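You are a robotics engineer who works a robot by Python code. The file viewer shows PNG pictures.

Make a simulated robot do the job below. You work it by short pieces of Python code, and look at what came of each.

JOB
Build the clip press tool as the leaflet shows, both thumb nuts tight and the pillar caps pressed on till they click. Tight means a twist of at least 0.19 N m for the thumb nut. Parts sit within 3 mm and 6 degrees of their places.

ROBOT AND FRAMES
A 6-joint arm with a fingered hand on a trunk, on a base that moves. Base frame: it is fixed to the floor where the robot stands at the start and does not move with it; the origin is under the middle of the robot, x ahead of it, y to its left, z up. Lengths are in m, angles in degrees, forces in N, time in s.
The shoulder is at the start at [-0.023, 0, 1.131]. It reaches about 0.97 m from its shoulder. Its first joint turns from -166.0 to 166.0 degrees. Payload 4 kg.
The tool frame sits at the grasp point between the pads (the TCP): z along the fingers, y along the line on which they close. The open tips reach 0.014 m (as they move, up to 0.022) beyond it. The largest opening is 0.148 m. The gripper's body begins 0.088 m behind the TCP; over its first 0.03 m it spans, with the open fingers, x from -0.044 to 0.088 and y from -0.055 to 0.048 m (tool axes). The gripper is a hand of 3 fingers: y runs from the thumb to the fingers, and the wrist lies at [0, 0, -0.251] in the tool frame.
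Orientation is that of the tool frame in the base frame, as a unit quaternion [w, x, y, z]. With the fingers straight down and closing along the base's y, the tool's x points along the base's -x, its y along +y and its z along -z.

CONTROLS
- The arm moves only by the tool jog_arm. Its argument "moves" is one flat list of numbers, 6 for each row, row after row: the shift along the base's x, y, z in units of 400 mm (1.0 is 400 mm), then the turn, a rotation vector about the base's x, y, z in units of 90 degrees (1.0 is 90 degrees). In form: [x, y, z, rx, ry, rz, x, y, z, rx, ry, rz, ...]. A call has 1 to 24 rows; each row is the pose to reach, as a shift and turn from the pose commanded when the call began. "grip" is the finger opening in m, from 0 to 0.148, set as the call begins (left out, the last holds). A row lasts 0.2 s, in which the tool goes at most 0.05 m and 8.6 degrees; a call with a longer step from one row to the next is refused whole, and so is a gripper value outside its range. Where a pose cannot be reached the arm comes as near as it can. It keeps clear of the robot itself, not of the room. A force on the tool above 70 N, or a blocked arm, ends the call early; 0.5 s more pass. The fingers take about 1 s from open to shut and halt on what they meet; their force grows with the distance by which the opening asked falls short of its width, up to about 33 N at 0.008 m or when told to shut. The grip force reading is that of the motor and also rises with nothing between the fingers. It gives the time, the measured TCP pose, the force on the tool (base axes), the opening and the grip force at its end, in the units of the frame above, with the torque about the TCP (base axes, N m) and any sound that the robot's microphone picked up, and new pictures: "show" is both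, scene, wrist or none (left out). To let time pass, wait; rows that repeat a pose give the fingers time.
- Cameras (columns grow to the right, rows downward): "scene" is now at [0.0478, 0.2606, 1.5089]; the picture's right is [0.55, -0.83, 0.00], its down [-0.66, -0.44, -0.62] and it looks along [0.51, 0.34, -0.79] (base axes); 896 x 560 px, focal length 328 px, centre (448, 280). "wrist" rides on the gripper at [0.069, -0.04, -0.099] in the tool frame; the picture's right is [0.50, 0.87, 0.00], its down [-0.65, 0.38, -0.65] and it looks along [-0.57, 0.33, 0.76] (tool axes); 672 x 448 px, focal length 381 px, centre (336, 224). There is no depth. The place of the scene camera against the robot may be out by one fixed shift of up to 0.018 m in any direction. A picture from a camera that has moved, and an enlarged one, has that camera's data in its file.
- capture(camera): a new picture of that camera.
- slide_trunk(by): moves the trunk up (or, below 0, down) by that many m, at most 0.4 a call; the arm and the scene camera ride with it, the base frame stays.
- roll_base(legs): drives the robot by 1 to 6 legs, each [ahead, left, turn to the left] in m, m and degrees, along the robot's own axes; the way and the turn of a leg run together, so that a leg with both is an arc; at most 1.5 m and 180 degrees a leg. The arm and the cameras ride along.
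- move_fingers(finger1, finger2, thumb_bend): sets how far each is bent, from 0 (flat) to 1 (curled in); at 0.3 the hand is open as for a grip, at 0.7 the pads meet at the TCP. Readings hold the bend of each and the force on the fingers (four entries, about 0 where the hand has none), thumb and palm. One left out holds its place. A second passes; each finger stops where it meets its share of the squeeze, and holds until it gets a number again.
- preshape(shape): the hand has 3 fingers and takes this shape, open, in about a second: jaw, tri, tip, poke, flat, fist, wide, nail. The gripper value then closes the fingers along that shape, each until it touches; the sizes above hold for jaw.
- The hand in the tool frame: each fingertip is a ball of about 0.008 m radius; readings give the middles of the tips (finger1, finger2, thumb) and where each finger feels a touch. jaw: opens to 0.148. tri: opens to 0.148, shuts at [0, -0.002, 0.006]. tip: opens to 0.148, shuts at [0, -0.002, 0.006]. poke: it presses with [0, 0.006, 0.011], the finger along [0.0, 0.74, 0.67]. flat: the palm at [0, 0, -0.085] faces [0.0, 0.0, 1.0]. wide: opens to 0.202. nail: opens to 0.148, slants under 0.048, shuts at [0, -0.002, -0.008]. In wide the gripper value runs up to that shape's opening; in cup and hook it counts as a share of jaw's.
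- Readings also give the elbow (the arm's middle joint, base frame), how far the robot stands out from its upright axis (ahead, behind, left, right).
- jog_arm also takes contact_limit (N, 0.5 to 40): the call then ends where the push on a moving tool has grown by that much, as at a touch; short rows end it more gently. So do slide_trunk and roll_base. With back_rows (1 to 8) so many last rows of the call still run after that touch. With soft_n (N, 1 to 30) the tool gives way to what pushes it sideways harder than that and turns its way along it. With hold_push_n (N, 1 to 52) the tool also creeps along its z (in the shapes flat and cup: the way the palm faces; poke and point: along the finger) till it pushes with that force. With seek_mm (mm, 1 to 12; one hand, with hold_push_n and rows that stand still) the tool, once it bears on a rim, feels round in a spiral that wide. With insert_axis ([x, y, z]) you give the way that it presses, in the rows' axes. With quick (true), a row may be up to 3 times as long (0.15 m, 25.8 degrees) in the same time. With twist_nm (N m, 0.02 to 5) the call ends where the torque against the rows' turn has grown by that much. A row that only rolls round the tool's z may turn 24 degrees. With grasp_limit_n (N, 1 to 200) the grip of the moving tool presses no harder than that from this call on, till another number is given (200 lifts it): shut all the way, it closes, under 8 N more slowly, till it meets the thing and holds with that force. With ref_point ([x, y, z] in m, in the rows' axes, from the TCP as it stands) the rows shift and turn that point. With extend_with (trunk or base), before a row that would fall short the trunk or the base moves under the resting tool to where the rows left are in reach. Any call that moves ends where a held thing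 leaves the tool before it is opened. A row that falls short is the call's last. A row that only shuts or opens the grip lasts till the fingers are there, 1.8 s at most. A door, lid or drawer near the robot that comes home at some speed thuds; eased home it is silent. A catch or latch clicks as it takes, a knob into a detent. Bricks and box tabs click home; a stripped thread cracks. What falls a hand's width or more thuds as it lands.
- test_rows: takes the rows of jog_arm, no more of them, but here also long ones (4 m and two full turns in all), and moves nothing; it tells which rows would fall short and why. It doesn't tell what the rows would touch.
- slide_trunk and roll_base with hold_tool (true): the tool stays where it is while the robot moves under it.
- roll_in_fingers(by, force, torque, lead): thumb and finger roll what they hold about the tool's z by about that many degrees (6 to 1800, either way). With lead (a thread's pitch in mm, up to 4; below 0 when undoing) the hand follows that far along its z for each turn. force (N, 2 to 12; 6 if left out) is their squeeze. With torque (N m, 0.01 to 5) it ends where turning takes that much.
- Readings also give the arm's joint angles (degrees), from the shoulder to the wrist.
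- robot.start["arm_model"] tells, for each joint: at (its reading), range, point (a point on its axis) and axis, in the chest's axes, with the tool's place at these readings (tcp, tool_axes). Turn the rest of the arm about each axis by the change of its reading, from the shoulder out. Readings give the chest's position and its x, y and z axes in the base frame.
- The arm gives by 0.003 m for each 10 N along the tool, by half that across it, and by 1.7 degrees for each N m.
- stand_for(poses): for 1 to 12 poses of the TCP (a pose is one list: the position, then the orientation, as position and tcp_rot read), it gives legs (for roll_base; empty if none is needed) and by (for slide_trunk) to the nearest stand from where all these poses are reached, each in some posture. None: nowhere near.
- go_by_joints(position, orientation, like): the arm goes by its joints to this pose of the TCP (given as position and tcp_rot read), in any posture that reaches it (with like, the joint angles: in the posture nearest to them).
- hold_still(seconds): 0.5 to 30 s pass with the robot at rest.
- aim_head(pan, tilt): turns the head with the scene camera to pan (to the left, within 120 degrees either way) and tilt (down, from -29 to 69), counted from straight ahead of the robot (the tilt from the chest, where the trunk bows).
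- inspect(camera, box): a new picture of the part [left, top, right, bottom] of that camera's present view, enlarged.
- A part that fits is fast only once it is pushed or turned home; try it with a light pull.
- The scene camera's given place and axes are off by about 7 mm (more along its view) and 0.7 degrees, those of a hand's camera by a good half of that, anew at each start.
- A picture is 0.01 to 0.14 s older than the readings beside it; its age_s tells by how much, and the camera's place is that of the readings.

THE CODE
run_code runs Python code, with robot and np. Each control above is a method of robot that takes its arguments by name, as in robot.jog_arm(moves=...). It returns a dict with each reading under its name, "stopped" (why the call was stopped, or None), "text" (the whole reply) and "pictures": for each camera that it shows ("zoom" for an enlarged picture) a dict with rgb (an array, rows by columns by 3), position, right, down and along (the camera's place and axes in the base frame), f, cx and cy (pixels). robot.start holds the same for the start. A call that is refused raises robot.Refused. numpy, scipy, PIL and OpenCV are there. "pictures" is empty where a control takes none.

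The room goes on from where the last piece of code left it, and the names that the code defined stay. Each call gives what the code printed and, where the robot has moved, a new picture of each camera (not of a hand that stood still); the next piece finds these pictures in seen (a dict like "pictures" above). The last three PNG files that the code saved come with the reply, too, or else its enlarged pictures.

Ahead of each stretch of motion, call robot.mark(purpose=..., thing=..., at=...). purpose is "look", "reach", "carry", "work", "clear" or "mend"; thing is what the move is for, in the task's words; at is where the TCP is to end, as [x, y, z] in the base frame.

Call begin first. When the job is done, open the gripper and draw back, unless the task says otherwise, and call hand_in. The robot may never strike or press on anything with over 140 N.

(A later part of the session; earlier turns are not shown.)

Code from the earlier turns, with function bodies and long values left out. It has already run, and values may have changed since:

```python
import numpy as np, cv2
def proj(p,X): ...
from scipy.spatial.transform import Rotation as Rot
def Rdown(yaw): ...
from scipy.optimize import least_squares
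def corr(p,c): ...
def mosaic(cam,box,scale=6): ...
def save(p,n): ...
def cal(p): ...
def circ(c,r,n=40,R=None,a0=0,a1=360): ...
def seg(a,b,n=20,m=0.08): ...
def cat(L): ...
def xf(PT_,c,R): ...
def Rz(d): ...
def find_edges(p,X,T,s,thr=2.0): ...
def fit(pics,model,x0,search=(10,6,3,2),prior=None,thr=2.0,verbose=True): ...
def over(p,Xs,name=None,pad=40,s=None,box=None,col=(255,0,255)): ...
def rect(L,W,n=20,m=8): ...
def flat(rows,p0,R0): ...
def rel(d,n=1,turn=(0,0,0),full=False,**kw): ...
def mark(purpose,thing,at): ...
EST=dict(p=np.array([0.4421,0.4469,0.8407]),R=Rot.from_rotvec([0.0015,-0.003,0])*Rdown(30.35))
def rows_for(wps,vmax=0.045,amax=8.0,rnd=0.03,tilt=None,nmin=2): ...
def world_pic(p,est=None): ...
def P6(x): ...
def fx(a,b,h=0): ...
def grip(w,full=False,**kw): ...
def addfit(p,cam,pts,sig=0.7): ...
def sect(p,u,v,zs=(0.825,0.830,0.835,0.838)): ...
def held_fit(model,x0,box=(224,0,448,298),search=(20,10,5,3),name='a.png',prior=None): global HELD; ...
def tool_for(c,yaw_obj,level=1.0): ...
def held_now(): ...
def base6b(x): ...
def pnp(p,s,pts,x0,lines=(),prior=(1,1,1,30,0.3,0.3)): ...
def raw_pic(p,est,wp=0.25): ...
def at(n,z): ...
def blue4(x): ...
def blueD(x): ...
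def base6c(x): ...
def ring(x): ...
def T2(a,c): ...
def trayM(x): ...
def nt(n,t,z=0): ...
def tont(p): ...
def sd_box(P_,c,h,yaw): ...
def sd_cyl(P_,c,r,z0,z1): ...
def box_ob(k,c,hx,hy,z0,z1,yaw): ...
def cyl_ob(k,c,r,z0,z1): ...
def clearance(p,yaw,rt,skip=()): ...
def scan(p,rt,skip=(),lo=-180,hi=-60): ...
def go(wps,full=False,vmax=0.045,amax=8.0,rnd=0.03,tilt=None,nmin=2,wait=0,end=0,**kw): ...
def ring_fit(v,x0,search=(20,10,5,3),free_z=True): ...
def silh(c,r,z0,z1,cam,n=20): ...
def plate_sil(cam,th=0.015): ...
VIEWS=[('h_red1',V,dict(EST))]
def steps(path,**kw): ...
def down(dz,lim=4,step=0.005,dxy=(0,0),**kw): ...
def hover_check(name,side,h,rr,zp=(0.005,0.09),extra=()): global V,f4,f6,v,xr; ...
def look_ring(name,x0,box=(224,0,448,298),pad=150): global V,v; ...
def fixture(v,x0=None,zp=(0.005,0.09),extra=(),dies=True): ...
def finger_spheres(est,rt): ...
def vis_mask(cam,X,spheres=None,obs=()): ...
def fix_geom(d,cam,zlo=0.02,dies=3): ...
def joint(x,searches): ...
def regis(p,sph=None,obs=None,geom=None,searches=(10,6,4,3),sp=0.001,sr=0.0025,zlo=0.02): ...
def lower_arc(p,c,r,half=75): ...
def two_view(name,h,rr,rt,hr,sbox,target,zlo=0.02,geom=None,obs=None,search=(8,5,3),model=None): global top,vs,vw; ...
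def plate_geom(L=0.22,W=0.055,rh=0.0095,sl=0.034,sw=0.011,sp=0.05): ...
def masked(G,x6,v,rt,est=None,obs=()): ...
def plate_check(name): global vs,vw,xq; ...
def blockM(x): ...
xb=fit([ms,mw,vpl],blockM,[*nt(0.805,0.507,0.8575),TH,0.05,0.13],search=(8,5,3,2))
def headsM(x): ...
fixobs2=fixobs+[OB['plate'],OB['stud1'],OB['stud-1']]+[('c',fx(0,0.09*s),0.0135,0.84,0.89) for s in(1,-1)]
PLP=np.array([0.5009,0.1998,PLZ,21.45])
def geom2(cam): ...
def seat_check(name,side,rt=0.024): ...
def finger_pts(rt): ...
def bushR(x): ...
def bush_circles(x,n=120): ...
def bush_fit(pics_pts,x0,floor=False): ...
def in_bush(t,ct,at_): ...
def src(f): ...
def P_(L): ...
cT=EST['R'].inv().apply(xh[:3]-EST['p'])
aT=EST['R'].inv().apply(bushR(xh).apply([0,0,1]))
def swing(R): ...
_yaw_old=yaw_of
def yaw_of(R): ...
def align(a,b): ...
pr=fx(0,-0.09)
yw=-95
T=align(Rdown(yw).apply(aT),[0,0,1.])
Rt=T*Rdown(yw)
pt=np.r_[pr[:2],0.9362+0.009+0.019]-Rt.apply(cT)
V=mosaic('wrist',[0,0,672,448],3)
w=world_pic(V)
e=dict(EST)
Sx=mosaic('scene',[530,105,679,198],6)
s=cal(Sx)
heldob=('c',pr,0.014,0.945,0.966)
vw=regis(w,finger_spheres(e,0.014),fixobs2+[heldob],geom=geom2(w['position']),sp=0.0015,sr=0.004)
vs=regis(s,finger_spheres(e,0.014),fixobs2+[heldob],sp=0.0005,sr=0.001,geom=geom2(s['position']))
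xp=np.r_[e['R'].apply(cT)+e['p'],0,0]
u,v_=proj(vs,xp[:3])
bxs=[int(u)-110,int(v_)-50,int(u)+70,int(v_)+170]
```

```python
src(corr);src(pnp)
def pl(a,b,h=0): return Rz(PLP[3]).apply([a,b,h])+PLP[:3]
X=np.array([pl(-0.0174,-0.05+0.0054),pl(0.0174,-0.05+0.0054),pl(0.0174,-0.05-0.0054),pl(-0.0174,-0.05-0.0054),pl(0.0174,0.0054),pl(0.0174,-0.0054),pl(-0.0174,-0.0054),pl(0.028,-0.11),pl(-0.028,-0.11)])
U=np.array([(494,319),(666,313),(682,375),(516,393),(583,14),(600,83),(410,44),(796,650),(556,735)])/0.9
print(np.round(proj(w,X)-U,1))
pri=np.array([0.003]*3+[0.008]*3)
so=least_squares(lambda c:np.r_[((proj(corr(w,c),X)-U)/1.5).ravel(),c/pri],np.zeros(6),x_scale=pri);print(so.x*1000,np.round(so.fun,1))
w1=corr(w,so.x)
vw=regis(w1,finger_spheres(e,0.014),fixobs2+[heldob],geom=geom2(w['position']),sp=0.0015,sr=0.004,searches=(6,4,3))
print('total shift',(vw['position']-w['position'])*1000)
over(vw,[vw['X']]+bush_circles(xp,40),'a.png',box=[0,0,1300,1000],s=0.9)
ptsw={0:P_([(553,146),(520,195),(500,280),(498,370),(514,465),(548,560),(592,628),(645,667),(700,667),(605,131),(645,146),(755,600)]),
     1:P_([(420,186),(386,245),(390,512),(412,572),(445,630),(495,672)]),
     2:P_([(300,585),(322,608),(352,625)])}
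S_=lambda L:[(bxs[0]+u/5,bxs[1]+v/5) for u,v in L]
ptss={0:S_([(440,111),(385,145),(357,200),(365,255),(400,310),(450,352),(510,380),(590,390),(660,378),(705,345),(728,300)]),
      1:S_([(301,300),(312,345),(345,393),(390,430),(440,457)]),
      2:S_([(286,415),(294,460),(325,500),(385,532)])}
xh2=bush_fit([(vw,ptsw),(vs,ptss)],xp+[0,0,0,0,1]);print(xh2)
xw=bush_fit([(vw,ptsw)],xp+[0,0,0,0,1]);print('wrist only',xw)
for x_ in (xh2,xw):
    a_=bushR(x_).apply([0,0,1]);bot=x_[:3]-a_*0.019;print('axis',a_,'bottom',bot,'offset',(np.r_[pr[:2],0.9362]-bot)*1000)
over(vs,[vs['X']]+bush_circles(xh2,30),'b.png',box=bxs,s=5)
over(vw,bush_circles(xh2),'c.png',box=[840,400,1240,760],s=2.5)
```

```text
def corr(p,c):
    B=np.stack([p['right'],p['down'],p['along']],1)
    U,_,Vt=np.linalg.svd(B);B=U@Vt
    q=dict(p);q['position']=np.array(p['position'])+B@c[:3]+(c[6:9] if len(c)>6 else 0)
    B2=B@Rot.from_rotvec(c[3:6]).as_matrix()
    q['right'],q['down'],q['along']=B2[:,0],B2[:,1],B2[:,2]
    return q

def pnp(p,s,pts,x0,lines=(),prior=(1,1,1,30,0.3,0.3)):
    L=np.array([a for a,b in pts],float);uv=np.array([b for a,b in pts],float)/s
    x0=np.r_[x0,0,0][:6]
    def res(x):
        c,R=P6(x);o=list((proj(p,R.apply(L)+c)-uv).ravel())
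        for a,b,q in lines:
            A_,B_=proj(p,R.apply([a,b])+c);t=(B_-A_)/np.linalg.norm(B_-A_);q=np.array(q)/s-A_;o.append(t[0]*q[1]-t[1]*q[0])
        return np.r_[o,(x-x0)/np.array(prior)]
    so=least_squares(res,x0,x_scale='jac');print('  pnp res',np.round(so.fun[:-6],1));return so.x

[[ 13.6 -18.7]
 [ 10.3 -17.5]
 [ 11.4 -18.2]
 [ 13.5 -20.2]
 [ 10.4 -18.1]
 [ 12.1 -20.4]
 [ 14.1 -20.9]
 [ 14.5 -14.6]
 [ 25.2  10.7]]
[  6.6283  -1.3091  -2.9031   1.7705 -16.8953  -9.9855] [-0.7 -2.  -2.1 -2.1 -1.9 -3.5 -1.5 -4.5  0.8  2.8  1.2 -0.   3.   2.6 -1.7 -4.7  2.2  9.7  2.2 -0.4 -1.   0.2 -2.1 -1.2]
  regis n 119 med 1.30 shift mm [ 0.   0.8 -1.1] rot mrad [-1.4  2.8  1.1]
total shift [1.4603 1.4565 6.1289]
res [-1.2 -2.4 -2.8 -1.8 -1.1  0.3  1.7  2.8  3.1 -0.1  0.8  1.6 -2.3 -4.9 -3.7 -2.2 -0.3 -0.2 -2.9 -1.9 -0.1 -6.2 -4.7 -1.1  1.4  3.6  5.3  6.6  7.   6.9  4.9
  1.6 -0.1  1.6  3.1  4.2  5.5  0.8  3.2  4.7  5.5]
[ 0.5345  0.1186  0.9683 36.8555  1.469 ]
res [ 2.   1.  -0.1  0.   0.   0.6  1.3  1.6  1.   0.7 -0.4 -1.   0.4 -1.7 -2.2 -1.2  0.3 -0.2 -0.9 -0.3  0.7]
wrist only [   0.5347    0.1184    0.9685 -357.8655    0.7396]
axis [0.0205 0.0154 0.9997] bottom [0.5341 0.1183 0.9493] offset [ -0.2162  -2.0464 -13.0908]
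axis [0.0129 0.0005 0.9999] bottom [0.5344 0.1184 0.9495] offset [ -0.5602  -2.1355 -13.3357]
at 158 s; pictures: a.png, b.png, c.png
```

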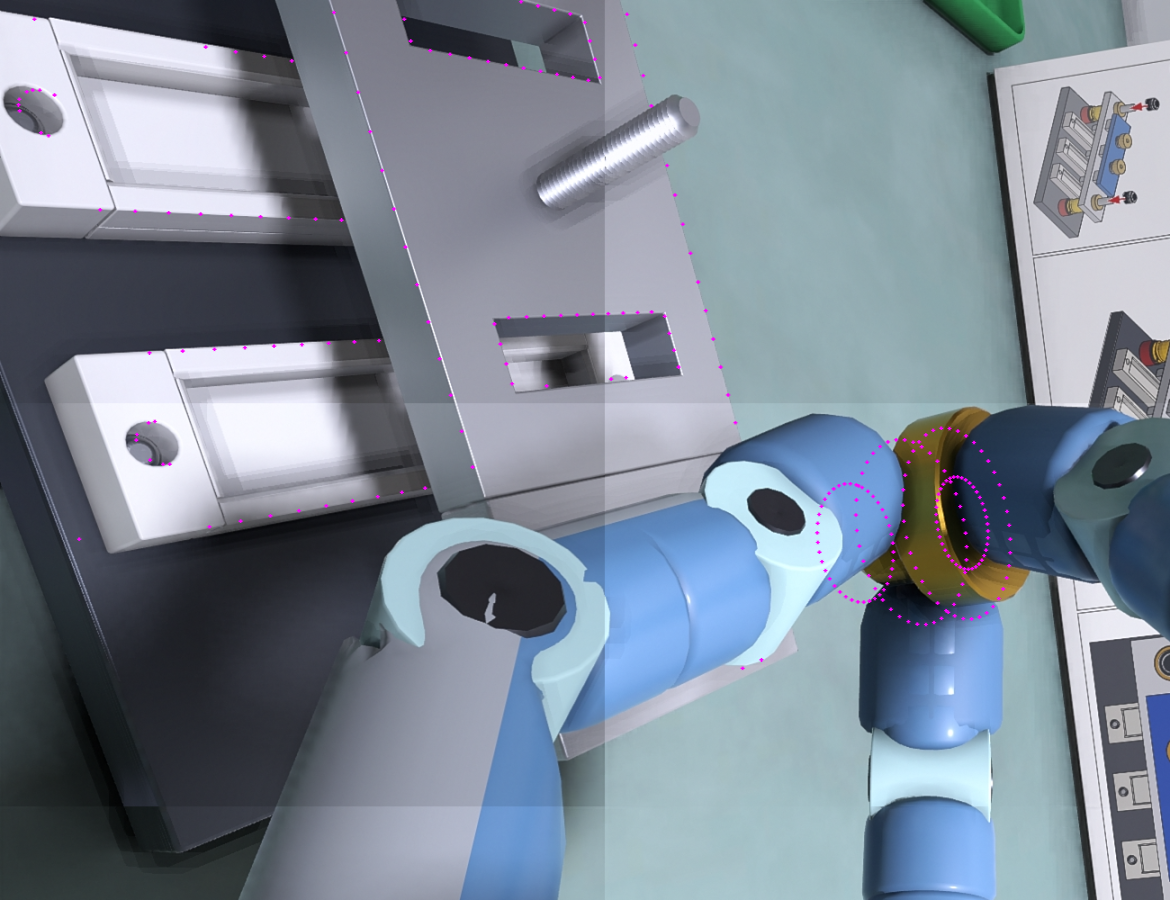

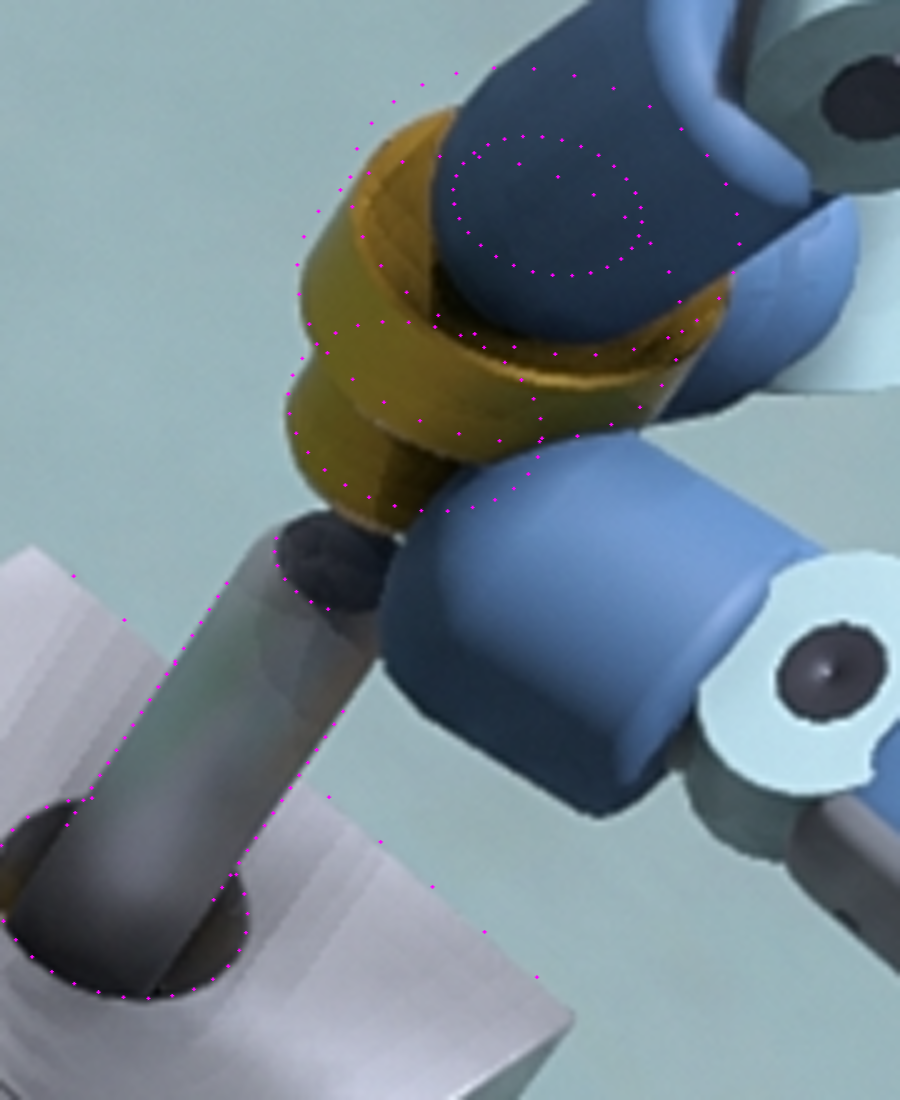

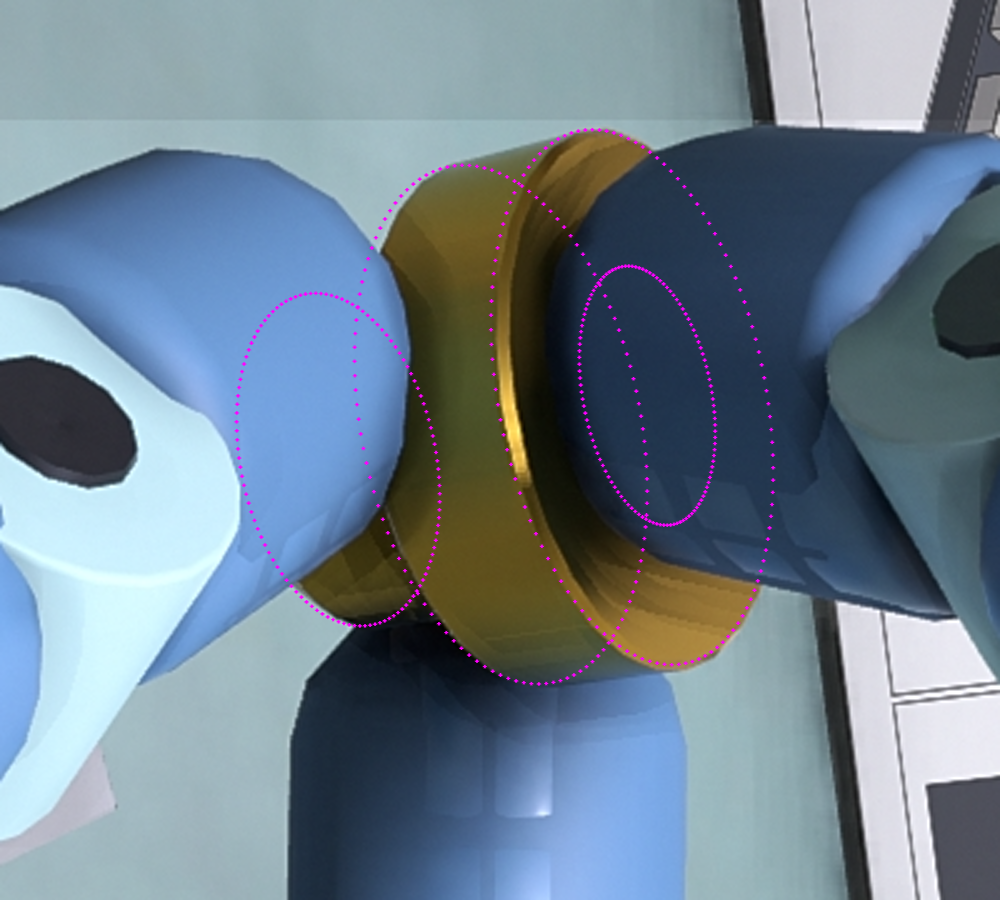

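```python
X=X[:8];U=U[:8]
so=least_squares(lambda c:np.r_[((proj(corr(w,c),X)-U)/1.5).ravel(),c/pri],np.zeros(6),x_scale=pri);print(so.x*1000,np.round(so.fun,1))
w1=corr(w,so.x)
vw=regis(w1,finger_spheres(e,0.014),fixobs2+[heldob],geom=geom2(w['position']),sp=0.003,sr=0.008,searches=(8,6,4,3))
print('total shift',(vw['position']-w['position'])*1000)
over(vw,[vw['X']]+bush_circles(xp,40),'a.png',box=[0,0,1300,1000],s=0.9)
xh2=bush_fit([(vw,ptsw),(vs,ptss)],xp+[0,0,0,0,1]);print(xh2)
xw=bush_fit([(vw,ptsw)],xp+[0,0,0,0,1]);print('wrist only',xw)
for x_ in (xh2,xw):
    a_=bushR(x_).apply([0,0,1]);bot=x_[:3]-a_*0.019;print('axis',a_,'bottom',bot,'offset',(np.r_[pr[:2],0.9362]-bot)*1000)
over(vs,[vs['X']]+bush_circles(xh2,30),'b.png',box=bxs,s=5)
over(vw,bush_circles(xh2),'c.png',box=[840,400,1240,760],s=2.5)
```

```text
[ 1.6885 -2.5073 -0.5269  1.4327  2.8226 -3.4286] [-0.   0.7 -1.2 -0.  -0.6 -0.6 -0.2 -0.5 -0.5  0.6  0.5 -1.2  1.   0.2  1.1  0.6  0.6 -0.8 -0.2  0.2  0.4 -0.4]
  regis n 172 med 0.71 shift mm [-1.5 -0.2  0.5] rot mrad [-2.1  6.5 -0.9]
total shift [-1.1855  2.1907  2.425 ]
res [ 0.6 -0.2 -0.8 -0.3 -0.1  0.7  1.5  1.8  1.3 -0.2 -0.6 -0.4 -1.  -3.  -2.8 -1.7 -0.1 -0.5 -2.1 -1.3  0.1 -3.1 -2.3 -0.5  0.4  1.2  2.   2.6  2.5  2.6  1.3
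 -0.5 -0.4  0.2  0.7  1.1  1.9 -0.2  1.1  1.9  2.3]
[   0.5333    0.1188    0.9678 -185.2757    0.2468]
res [ 2.1  1.2  0.1  0.2  0.1  0.6  1.2  1.4  1.1  0.6 -0.6 -0.7  0.3 -1.7 -2.3 -1.3  0.2 -0.3 -1.  -0.2  0.9]
wrist only [   0.5338    0.1188    0.9676 -314.5785   -0.5889]
axis [-0.0043  0.0004  1.    ] bottom [0.5334 0.1188 0.9488] offset [  0.5096  -2.4883 -12.6049]
axis [-0.0072 -0.0073  0.9999] bottom [0.5339 0.119  0.9486] offset [ -0.0187  -2.6801 -12.4138]
at 158 s; pictures: a.png, b.png, c.png
```

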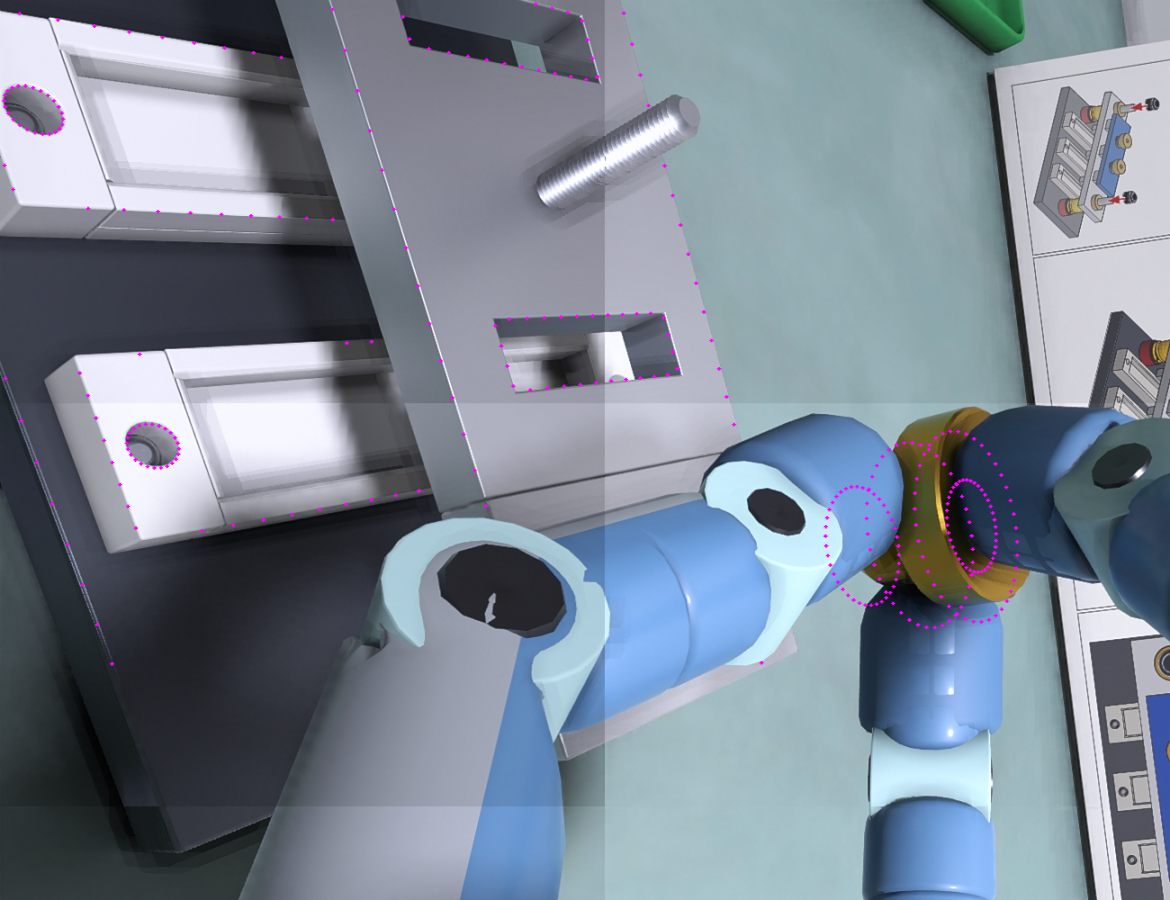

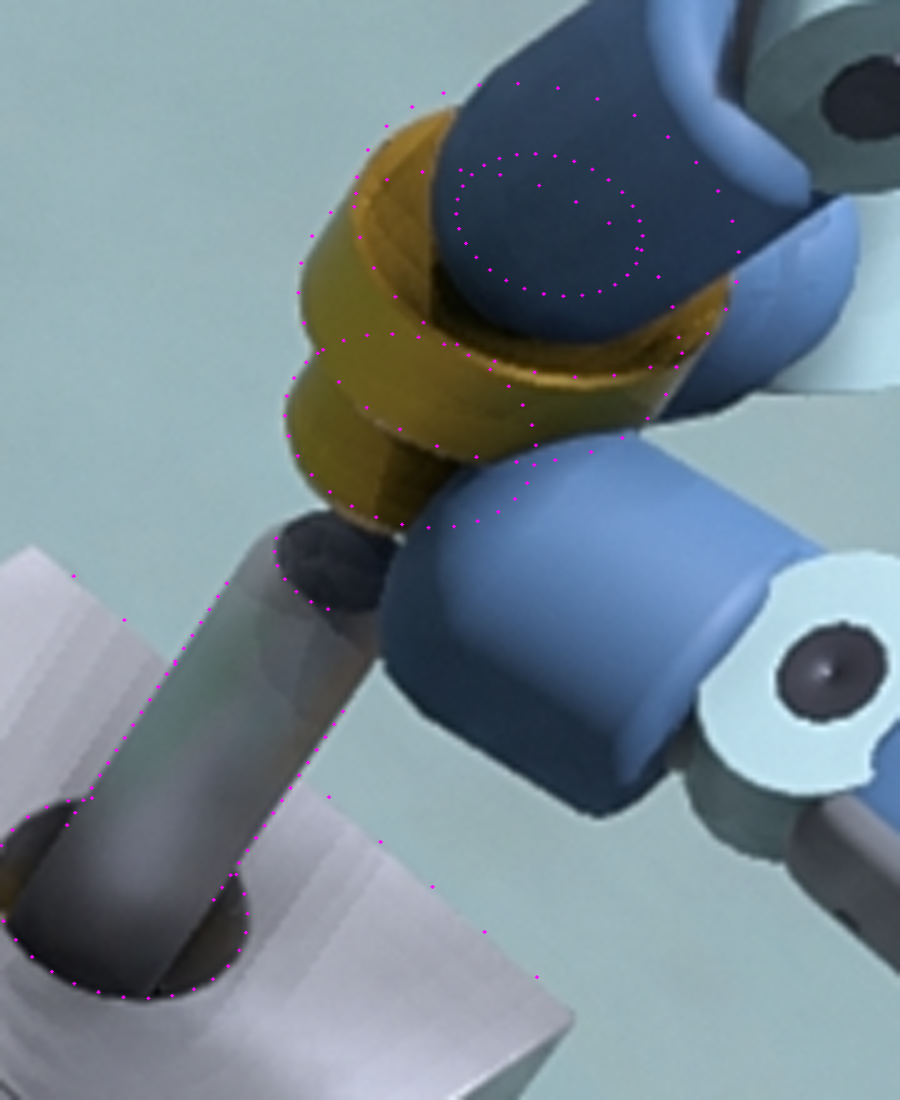

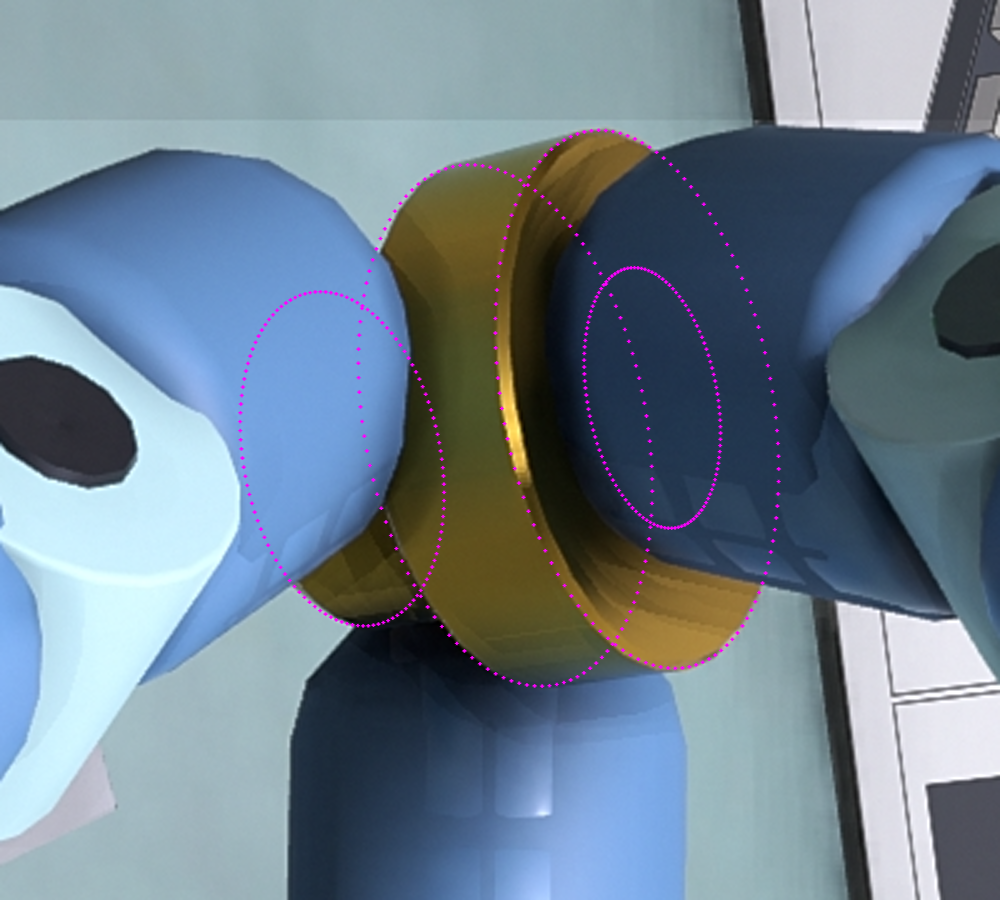

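```python
def bres(p,pts,x):
    C_=bush_circles(x,400);o=[]
    for k,L in pts.items():
        uv=proj(p,C_[k])
        for q in L:
            d=np.linalg.norm(uv-q,axis=1);i=d.argmin();t=uv[(i+1)%400]-uv[i-1];t/=np.linalg.norm(t);w_=np.array(q)-uv[i];o.append(t[0]*w_[1]-t[1]*w_[0])
    return np.array(o)
for z in (0.963,0.9645,0.966,0.9675):
    so=least_squares(lambda y:bres(vs,ptss,np.r_[y,z,0,0]),xp[:2],x_scale=1e-3,diff_step=1e-4);print('scene only z',z,'xy-pillar mm',np.round((so.x-pr[:2])*1000,2),'rms',so.fun.std().round(2))
xk=bush_fit([(w,ptsw)],xp+[0,0,0,0,1]);print('kinematic wrist',(xk[:3]-np.r_[pr[:2],0])*1000,xk[3:])
Xg,Tg=geom2(w['position']);m=vis_mask(w['position'],Xg,finger_spheres(e,0.014),fixobs2+[heldob])&((Xg-w['position'])@w['along']>0.02);Xg,Tg=Xg[m],Tg[m]
E_,N_,ok=find_edges(vw,Xg,Tg,4)
def xx(y): return np.r_[y[6:9],np.degrees(np.arctan2(y[10],y[9])),np.degrees(np.hypot(y[9],y[10]))]
for wf in (0.6,0.25):
    def res(y):
        q=corr(w,y[:6])
        return np.r_[(((proj(q,Xg)-E_)*N_).sum(1))[ok]*wf,bres(q,ptsw,xx(y))/1.2,bres(vs,ptss,xx(y))/0.5,y[:6]/np.array([.002]*3+[.006]*3)]
    so=least_squares(res,np.r_[np.zeros(6)+1e-4,xp[:3],0.01,0.01],x_scale=[.001]*3+[.004]*3+[.001]*3+[.02]*2,loss='soft_l1')
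    y=so.x;a_=bushR(xx(y)).apply([0,0,1]);bot=y[6:9]-a_*0.019
    print(wf,'c',np.round(y[:6]*1000,1),'axis',a_,'offset',(np.r_[pr[:2],0.9362]-bot)*1000,'edge med',np.median(np.abs(so.fun[:ok.sum()]))/wf)
save(V['rgb'][::4,::4],'a.png')
```

```text
scene only z 0.963 xy-pillar mm [ 2.16 -1.61] rms 0.44
scene only z 0.9645 xy-pillar mm [ 1.   -0.22] rms 0.46
scene only z 0.966 xy-pillar mm [-0.17  1.17] rms 0.48
scene only z 0.9675 xy-pillar mm [-1.34  2.57] rms 0.51
res [ 2.1  1.1 -0.   0.1  0.1  0.6  1.3  1.5  1.   0.6 -0.5 -0.9  0.3 -1.7 -2.3 -1.2  0.3 -0.2 -1.  -0.3  0.8]
kinematic wrist [  0.4331   0.4525 964.1393] [-80.1596   0.52  ]
0.6 c [ 0.5 -2.9 -2.2 -2.4 12.6 -4.5] axis [-0.0032 -0.0011  1.    ] offset [  1.0197  -2.6121 -12.4988] edge med 0.9729246023184461
0.25 c [-0.4 -2.7 -2.2 -1.3 16.1 -2.8] axis [-0.0098 -0.0064  0.9999] offset [  0.9816  -2.5542 -12.2295] edge med 1.160581846909306
at 158 s; pictures: a.png
```

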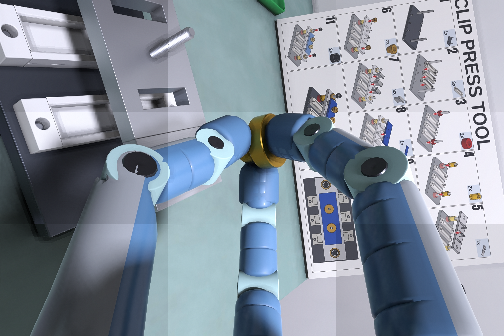

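```python
r=down(0.0235,lim=3,step=0.004,dxy=(0.0007,-0.0022))
V=mosaic('wrist',[0,0,672,448],3);w=world_pic(V);VIEWS.append(('b2on',V,dict(EST)))
Sx=mosaic('scene',[530,105,679,198],6)
save(cv2.resize(Sx['rgb'][80:380,460:760],None,fx=3,fy=3,interpolation=cv2.INTER_CUBIC),'a.png')
save(V['rgb'][300:900,600:1400],'b.png')
```

```text
t 160.0 p [0.526  0.1052 0.9345] yaw -94.84 zax [0.5366 0.7695] F [0.2, -0.4, 0.5] T [0.0, 0.01, 0.03] w 0.0064 g 6.0 stop None
    {'touch': [[0.0091, 0.0025, 0.0063], [-0.0094, 0.0052, 0.0102], [0.0025, -0.0067, 0.0073]]}
    tips [[0.0104, 0.0056, 0.0068], [-0.0133, 0.009, 0.0082], [0.0, -0.0127, 0.0061]] ff [4.8, 1.3, 0.0, 0.1, 6.3, 0.0] bend [0.67, 0.64, 0.69] J [56.0, 59.4, 0.0, 77.3, 65.4, 90.9, -85.8]
    meas-est mm [ 0.3 -0.2 -0.3] deg [ 0.22 -0.16  0.12]
    went 23.8 of 23.5 mm
at 160 s; pictures: scene, wrist, a.png, b.png
```

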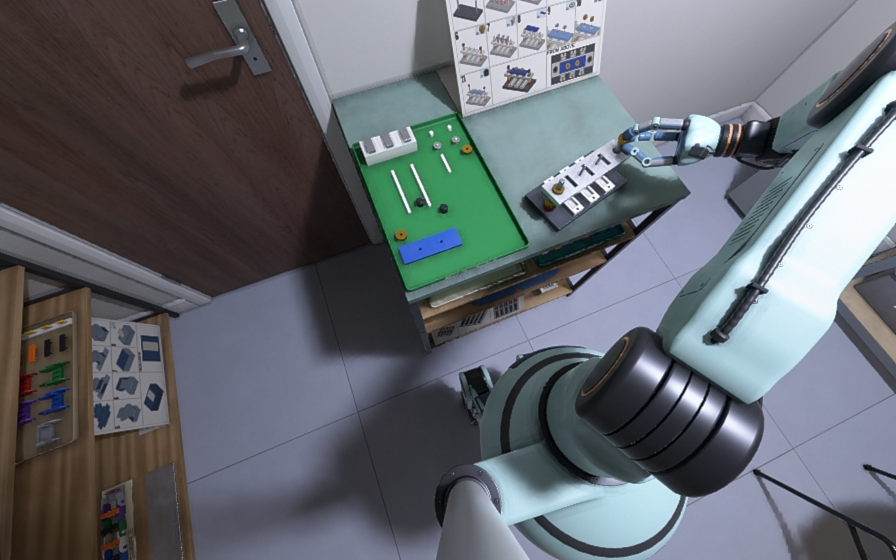

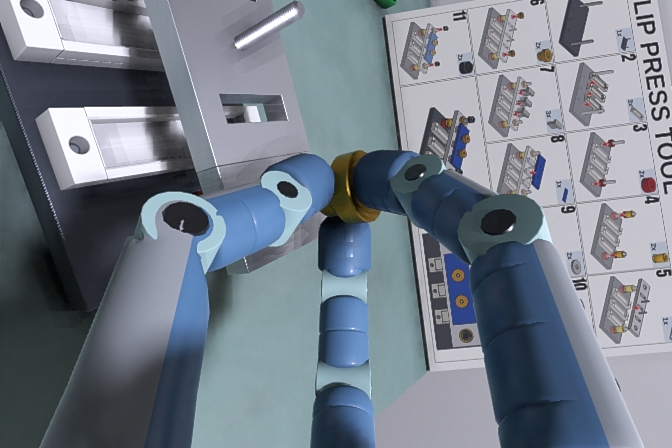

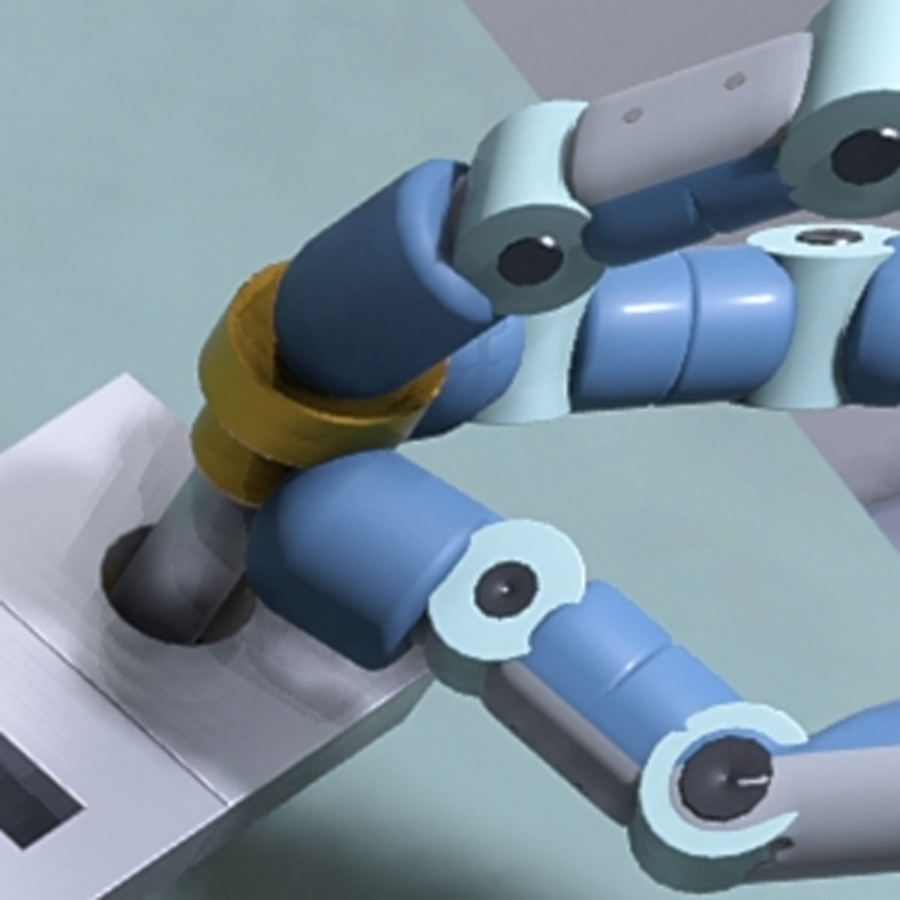

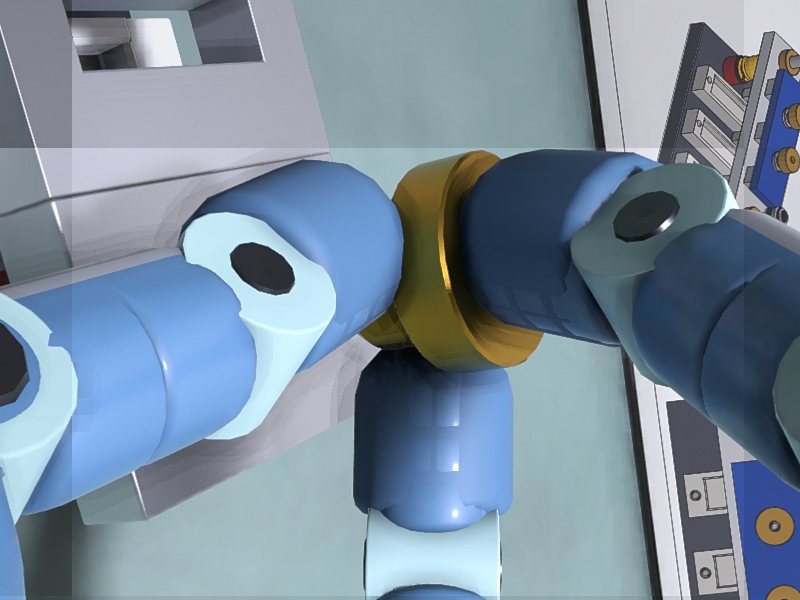

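```python
mark('clear','brass bush on the right pillar',EST['p'])
r=rel([0,0,0],n=2,grip=0.04,full=True)
print(r['text'][:300])
V=mosaic('wrist',[0,0,672,448],3);w=world_pic(V);VIEWS.append(('b2rel',V,dict(EST)))
Sx=mosaic('scene',[530,105,679,198],6)
save(cv2.resize(Sx['rgb'][120:420,400:700],None,fx=3,fy=3,interpolation=cv2.INTER_CUBIC),'a.png')
save(V['rgb'][200:900,400:1300],'b.png')
```

```text
t 161.3 p [0.526  0.1051 0.9346] yaw -94.84 zax [0.5366 0.7695] F [-0.4, 0.1, 0.3] T [0.02, -0.03, 0.0] w 0.039 g 0.0 stop None
    {'mean force': [-0.06, 0.12, -0.1]}
    tips [[0.0255, 0.0142, 0.0057], [-0.024, 0.0141, 0.0065], [-0.0005, -0.0284, 0.0064]] ff [0.1, 0.0, 0.0, 0.1, 0.0, 0.1] bend [0.59, 0.59, 0.6] J [56.0, 59.4, 0.0, 77.3, 65.4, 90.9, -85.8]
    meas-est mm [ 0.2 -0.3 -0.1] deg [ 0.18 -0.13  0.1 ]
t: 161.3
position: [0.526, 0.1051, 0.9346]
tcp_rot: [-0.124, 0.604, 0.555, 0.558]
contact_force: [-0.4, 0.1, 0.3]
mean force: [-0.06, 0.12, -0.1]
ft_torque: [0.02, -0.03, 0.0]
gripper_width: 0.039
grasp_force: 0.0
shape: jaw
bend: [0.59, 0.59, 0.6]
finger forces: [0.1, 0.0, 0.0, 0.1, 0.0, 0.1]
finge
at 161 s; pictures: scene, wrist, a.png, b.png
```

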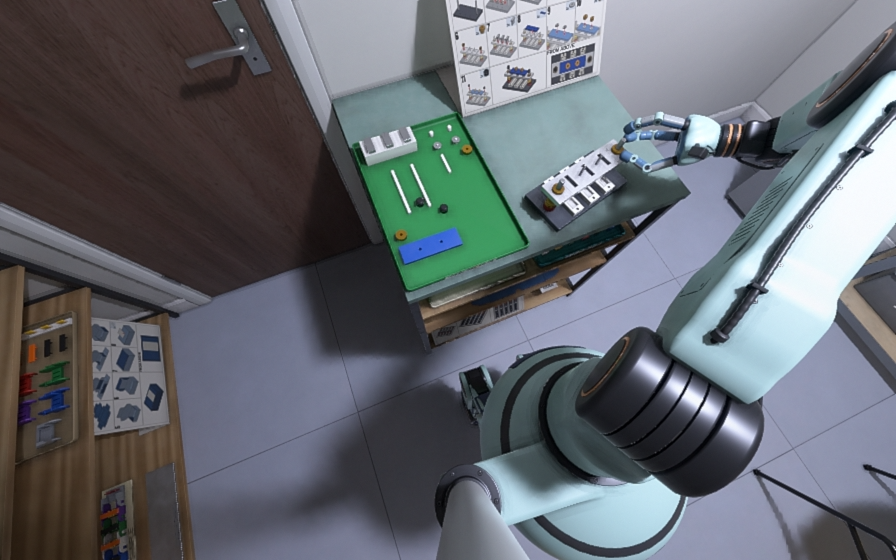

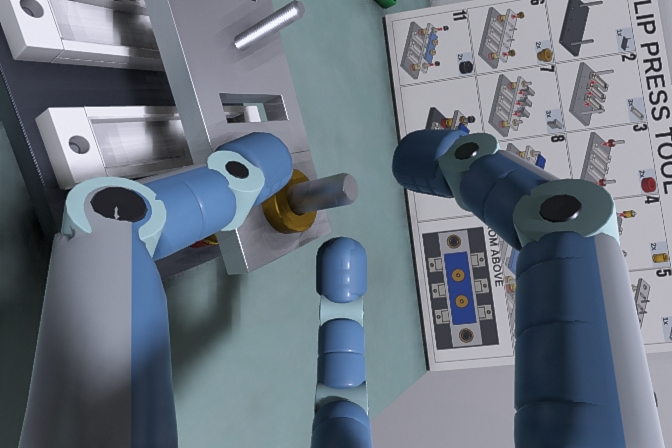

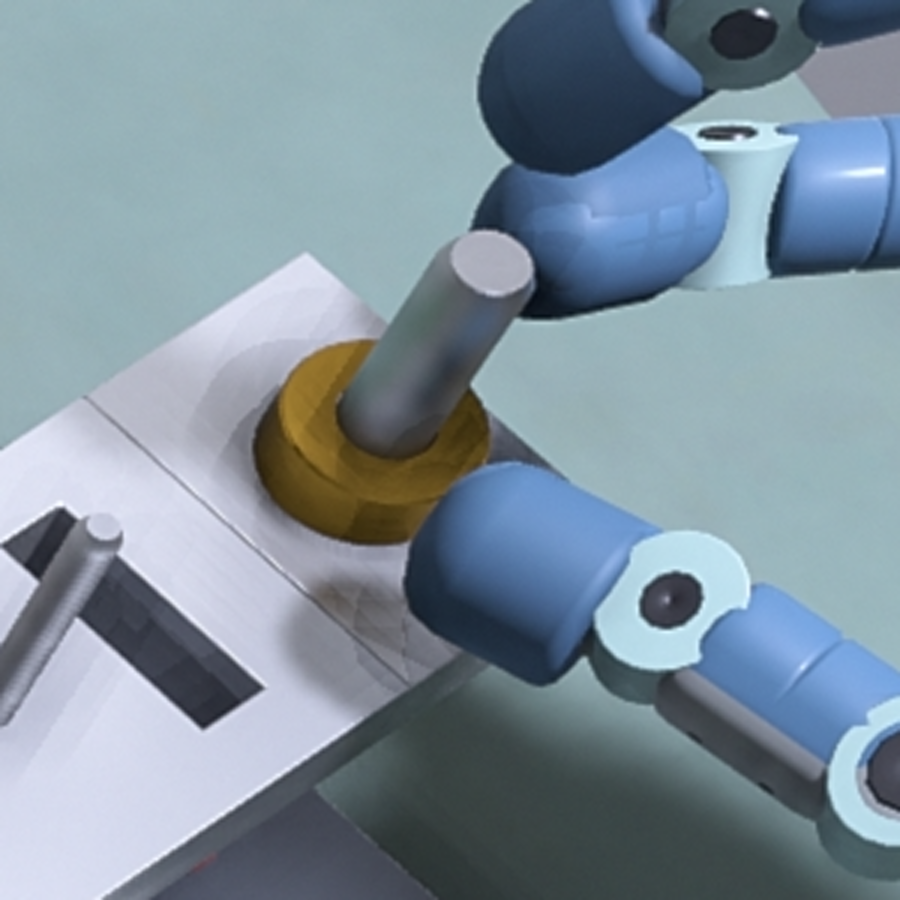

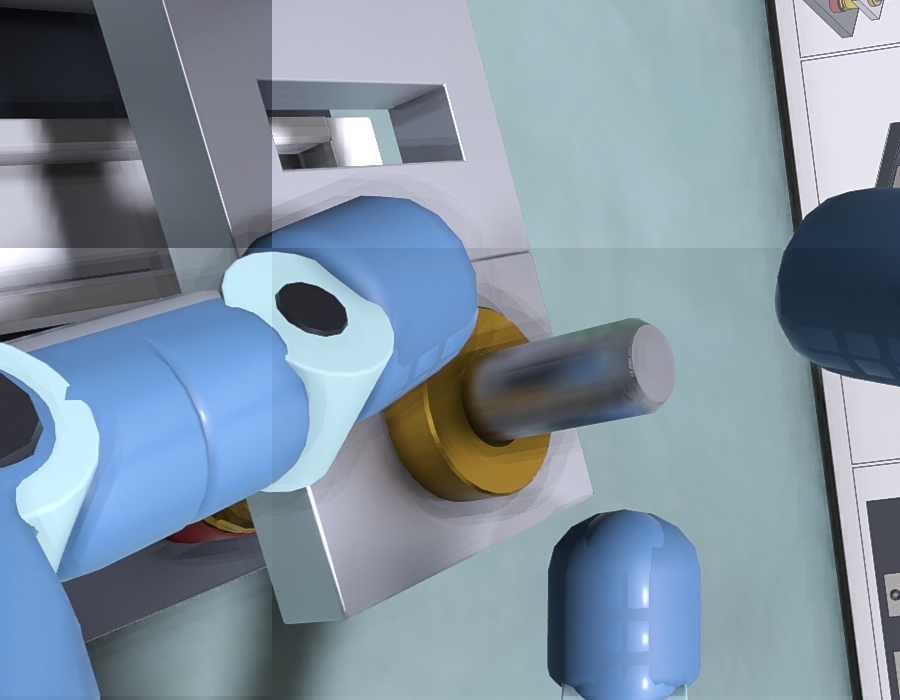

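```python
e=dict(EST);s=cal(Sx)
vs=regis(s,finger_spheres(e,0.028),fixobs2+[('c',pr,0.014,0.9,0.912),('c',fx(0,0.09),0.014,0.9,0.912)],sp=0.0005,sr=0.001,geom=geom2(s['position']))
for side in(1,-1):
    c=fx(0,0.09*side)
    for z0 in(0.9105,0.9125):
        print(side,fit([vs],lambda y:circ([c[0],c[1],y[0]],0.0126,48),[z0],search=(4,3,2)))
over(vs,[circ([pr[0],pr[1],0.9105],0.0126,32)[0],circ([pr[0],pr[1],0.9025],0.013,32)[0]],'a.png',pad=50)
Sb=mosaic('scene',[340,100,489,193],6);save(Sb,'b.png')
L=mosaic('wrist',[380,0,604,149],6);save(np.ascontiguousarray(np.rot90(L['rgb'])),'c.png')
```

```text
regis n 462 med 0.39 shift mm [-0.2  0.2  0.1] rot mrad [-0.6  0.2 -0.5]
  fit med 0.40 px, inl 37/48
1 [0.9104]
  fit med 0.40 px, inl 37/48
1 [0.9104]
  fit med 0.47 px, inl 35/48
-1 [0.9101]
  fit med 0.72 px, inl 16/48
-1 [0.9129]
at 161 s; pictures: a.png, b.png, c.png
```

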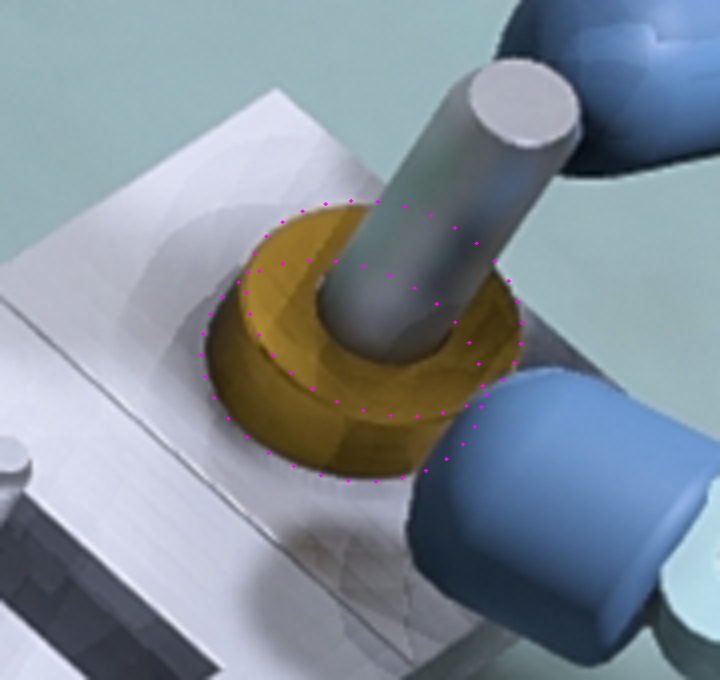

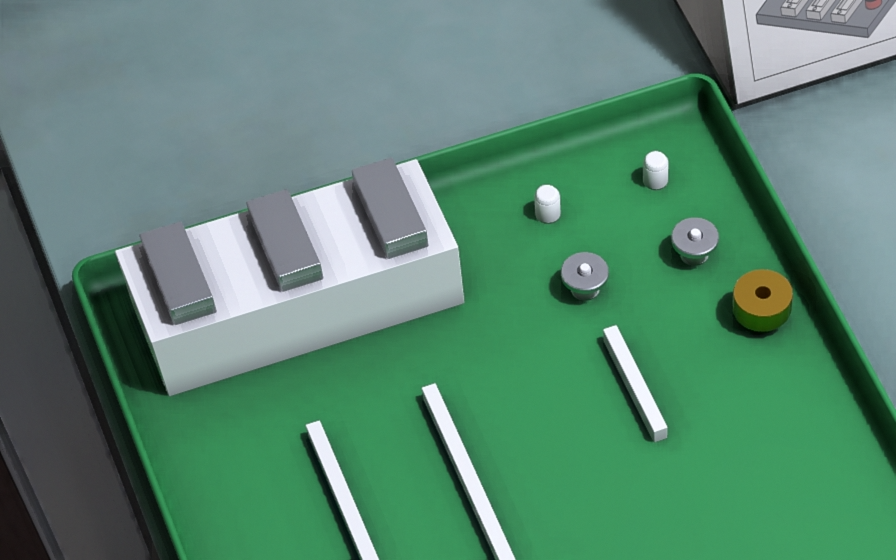

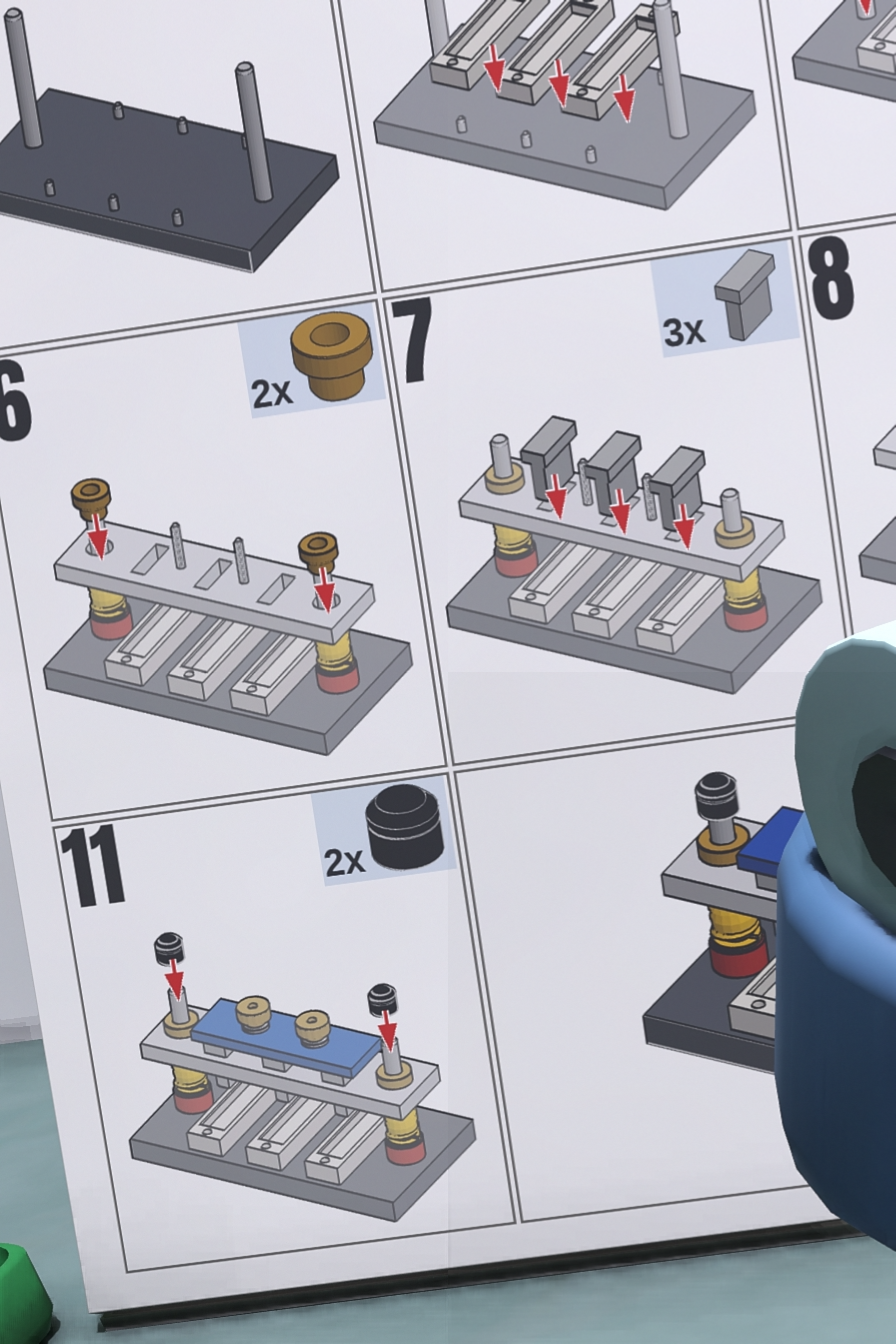

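```python
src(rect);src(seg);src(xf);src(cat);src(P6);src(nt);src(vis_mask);print(xb)
nm,Vb,eb=[v for v in VIEWS if v[0]=='b2close'][0];wb=world_pic(Vb,eb);sb=cal(Sb)
def head(x,L=0.042,W=0.018): return xf(rect(L/2,W/2,0),*P6(np.r_[x[:4],0,0])) 
PU=[np.r_[nt(0.805,t,0.8665),7.43] for t in(0.4625,0.5075,0.5525)]
try:
    over(sb,[head(x)[0] for x in PU],'a.png',pad=40)
    over(wb,[head(PU[0])[0]],'b.png',pad=120)
except Exception as ex: print(ex)
print(PU)
```

```text
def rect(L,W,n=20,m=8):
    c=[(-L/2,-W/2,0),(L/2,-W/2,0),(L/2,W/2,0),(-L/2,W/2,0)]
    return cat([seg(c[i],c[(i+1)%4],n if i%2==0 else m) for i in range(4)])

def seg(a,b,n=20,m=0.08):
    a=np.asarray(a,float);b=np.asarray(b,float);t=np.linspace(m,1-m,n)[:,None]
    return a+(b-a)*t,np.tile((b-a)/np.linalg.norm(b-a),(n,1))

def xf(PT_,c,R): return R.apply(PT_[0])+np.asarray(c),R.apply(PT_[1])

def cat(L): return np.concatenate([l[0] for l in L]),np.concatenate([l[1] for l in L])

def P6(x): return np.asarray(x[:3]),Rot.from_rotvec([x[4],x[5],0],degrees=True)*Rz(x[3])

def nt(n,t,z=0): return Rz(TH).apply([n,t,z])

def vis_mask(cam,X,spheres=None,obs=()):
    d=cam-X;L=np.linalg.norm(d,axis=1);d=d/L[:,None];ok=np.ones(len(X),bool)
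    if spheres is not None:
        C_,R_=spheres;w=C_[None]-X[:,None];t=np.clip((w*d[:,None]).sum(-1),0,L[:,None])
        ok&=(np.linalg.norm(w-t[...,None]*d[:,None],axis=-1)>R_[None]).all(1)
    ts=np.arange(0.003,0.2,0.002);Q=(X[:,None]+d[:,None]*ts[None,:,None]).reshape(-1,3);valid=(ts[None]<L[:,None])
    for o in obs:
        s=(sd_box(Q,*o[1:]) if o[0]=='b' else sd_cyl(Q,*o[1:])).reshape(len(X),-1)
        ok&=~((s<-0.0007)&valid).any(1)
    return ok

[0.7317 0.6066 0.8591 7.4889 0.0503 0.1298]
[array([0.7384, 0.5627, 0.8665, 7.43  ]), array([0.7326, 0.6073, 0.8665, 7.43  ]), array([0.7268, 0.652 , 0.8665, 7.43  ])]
at 161 s; pictures: a.png, b.png
```

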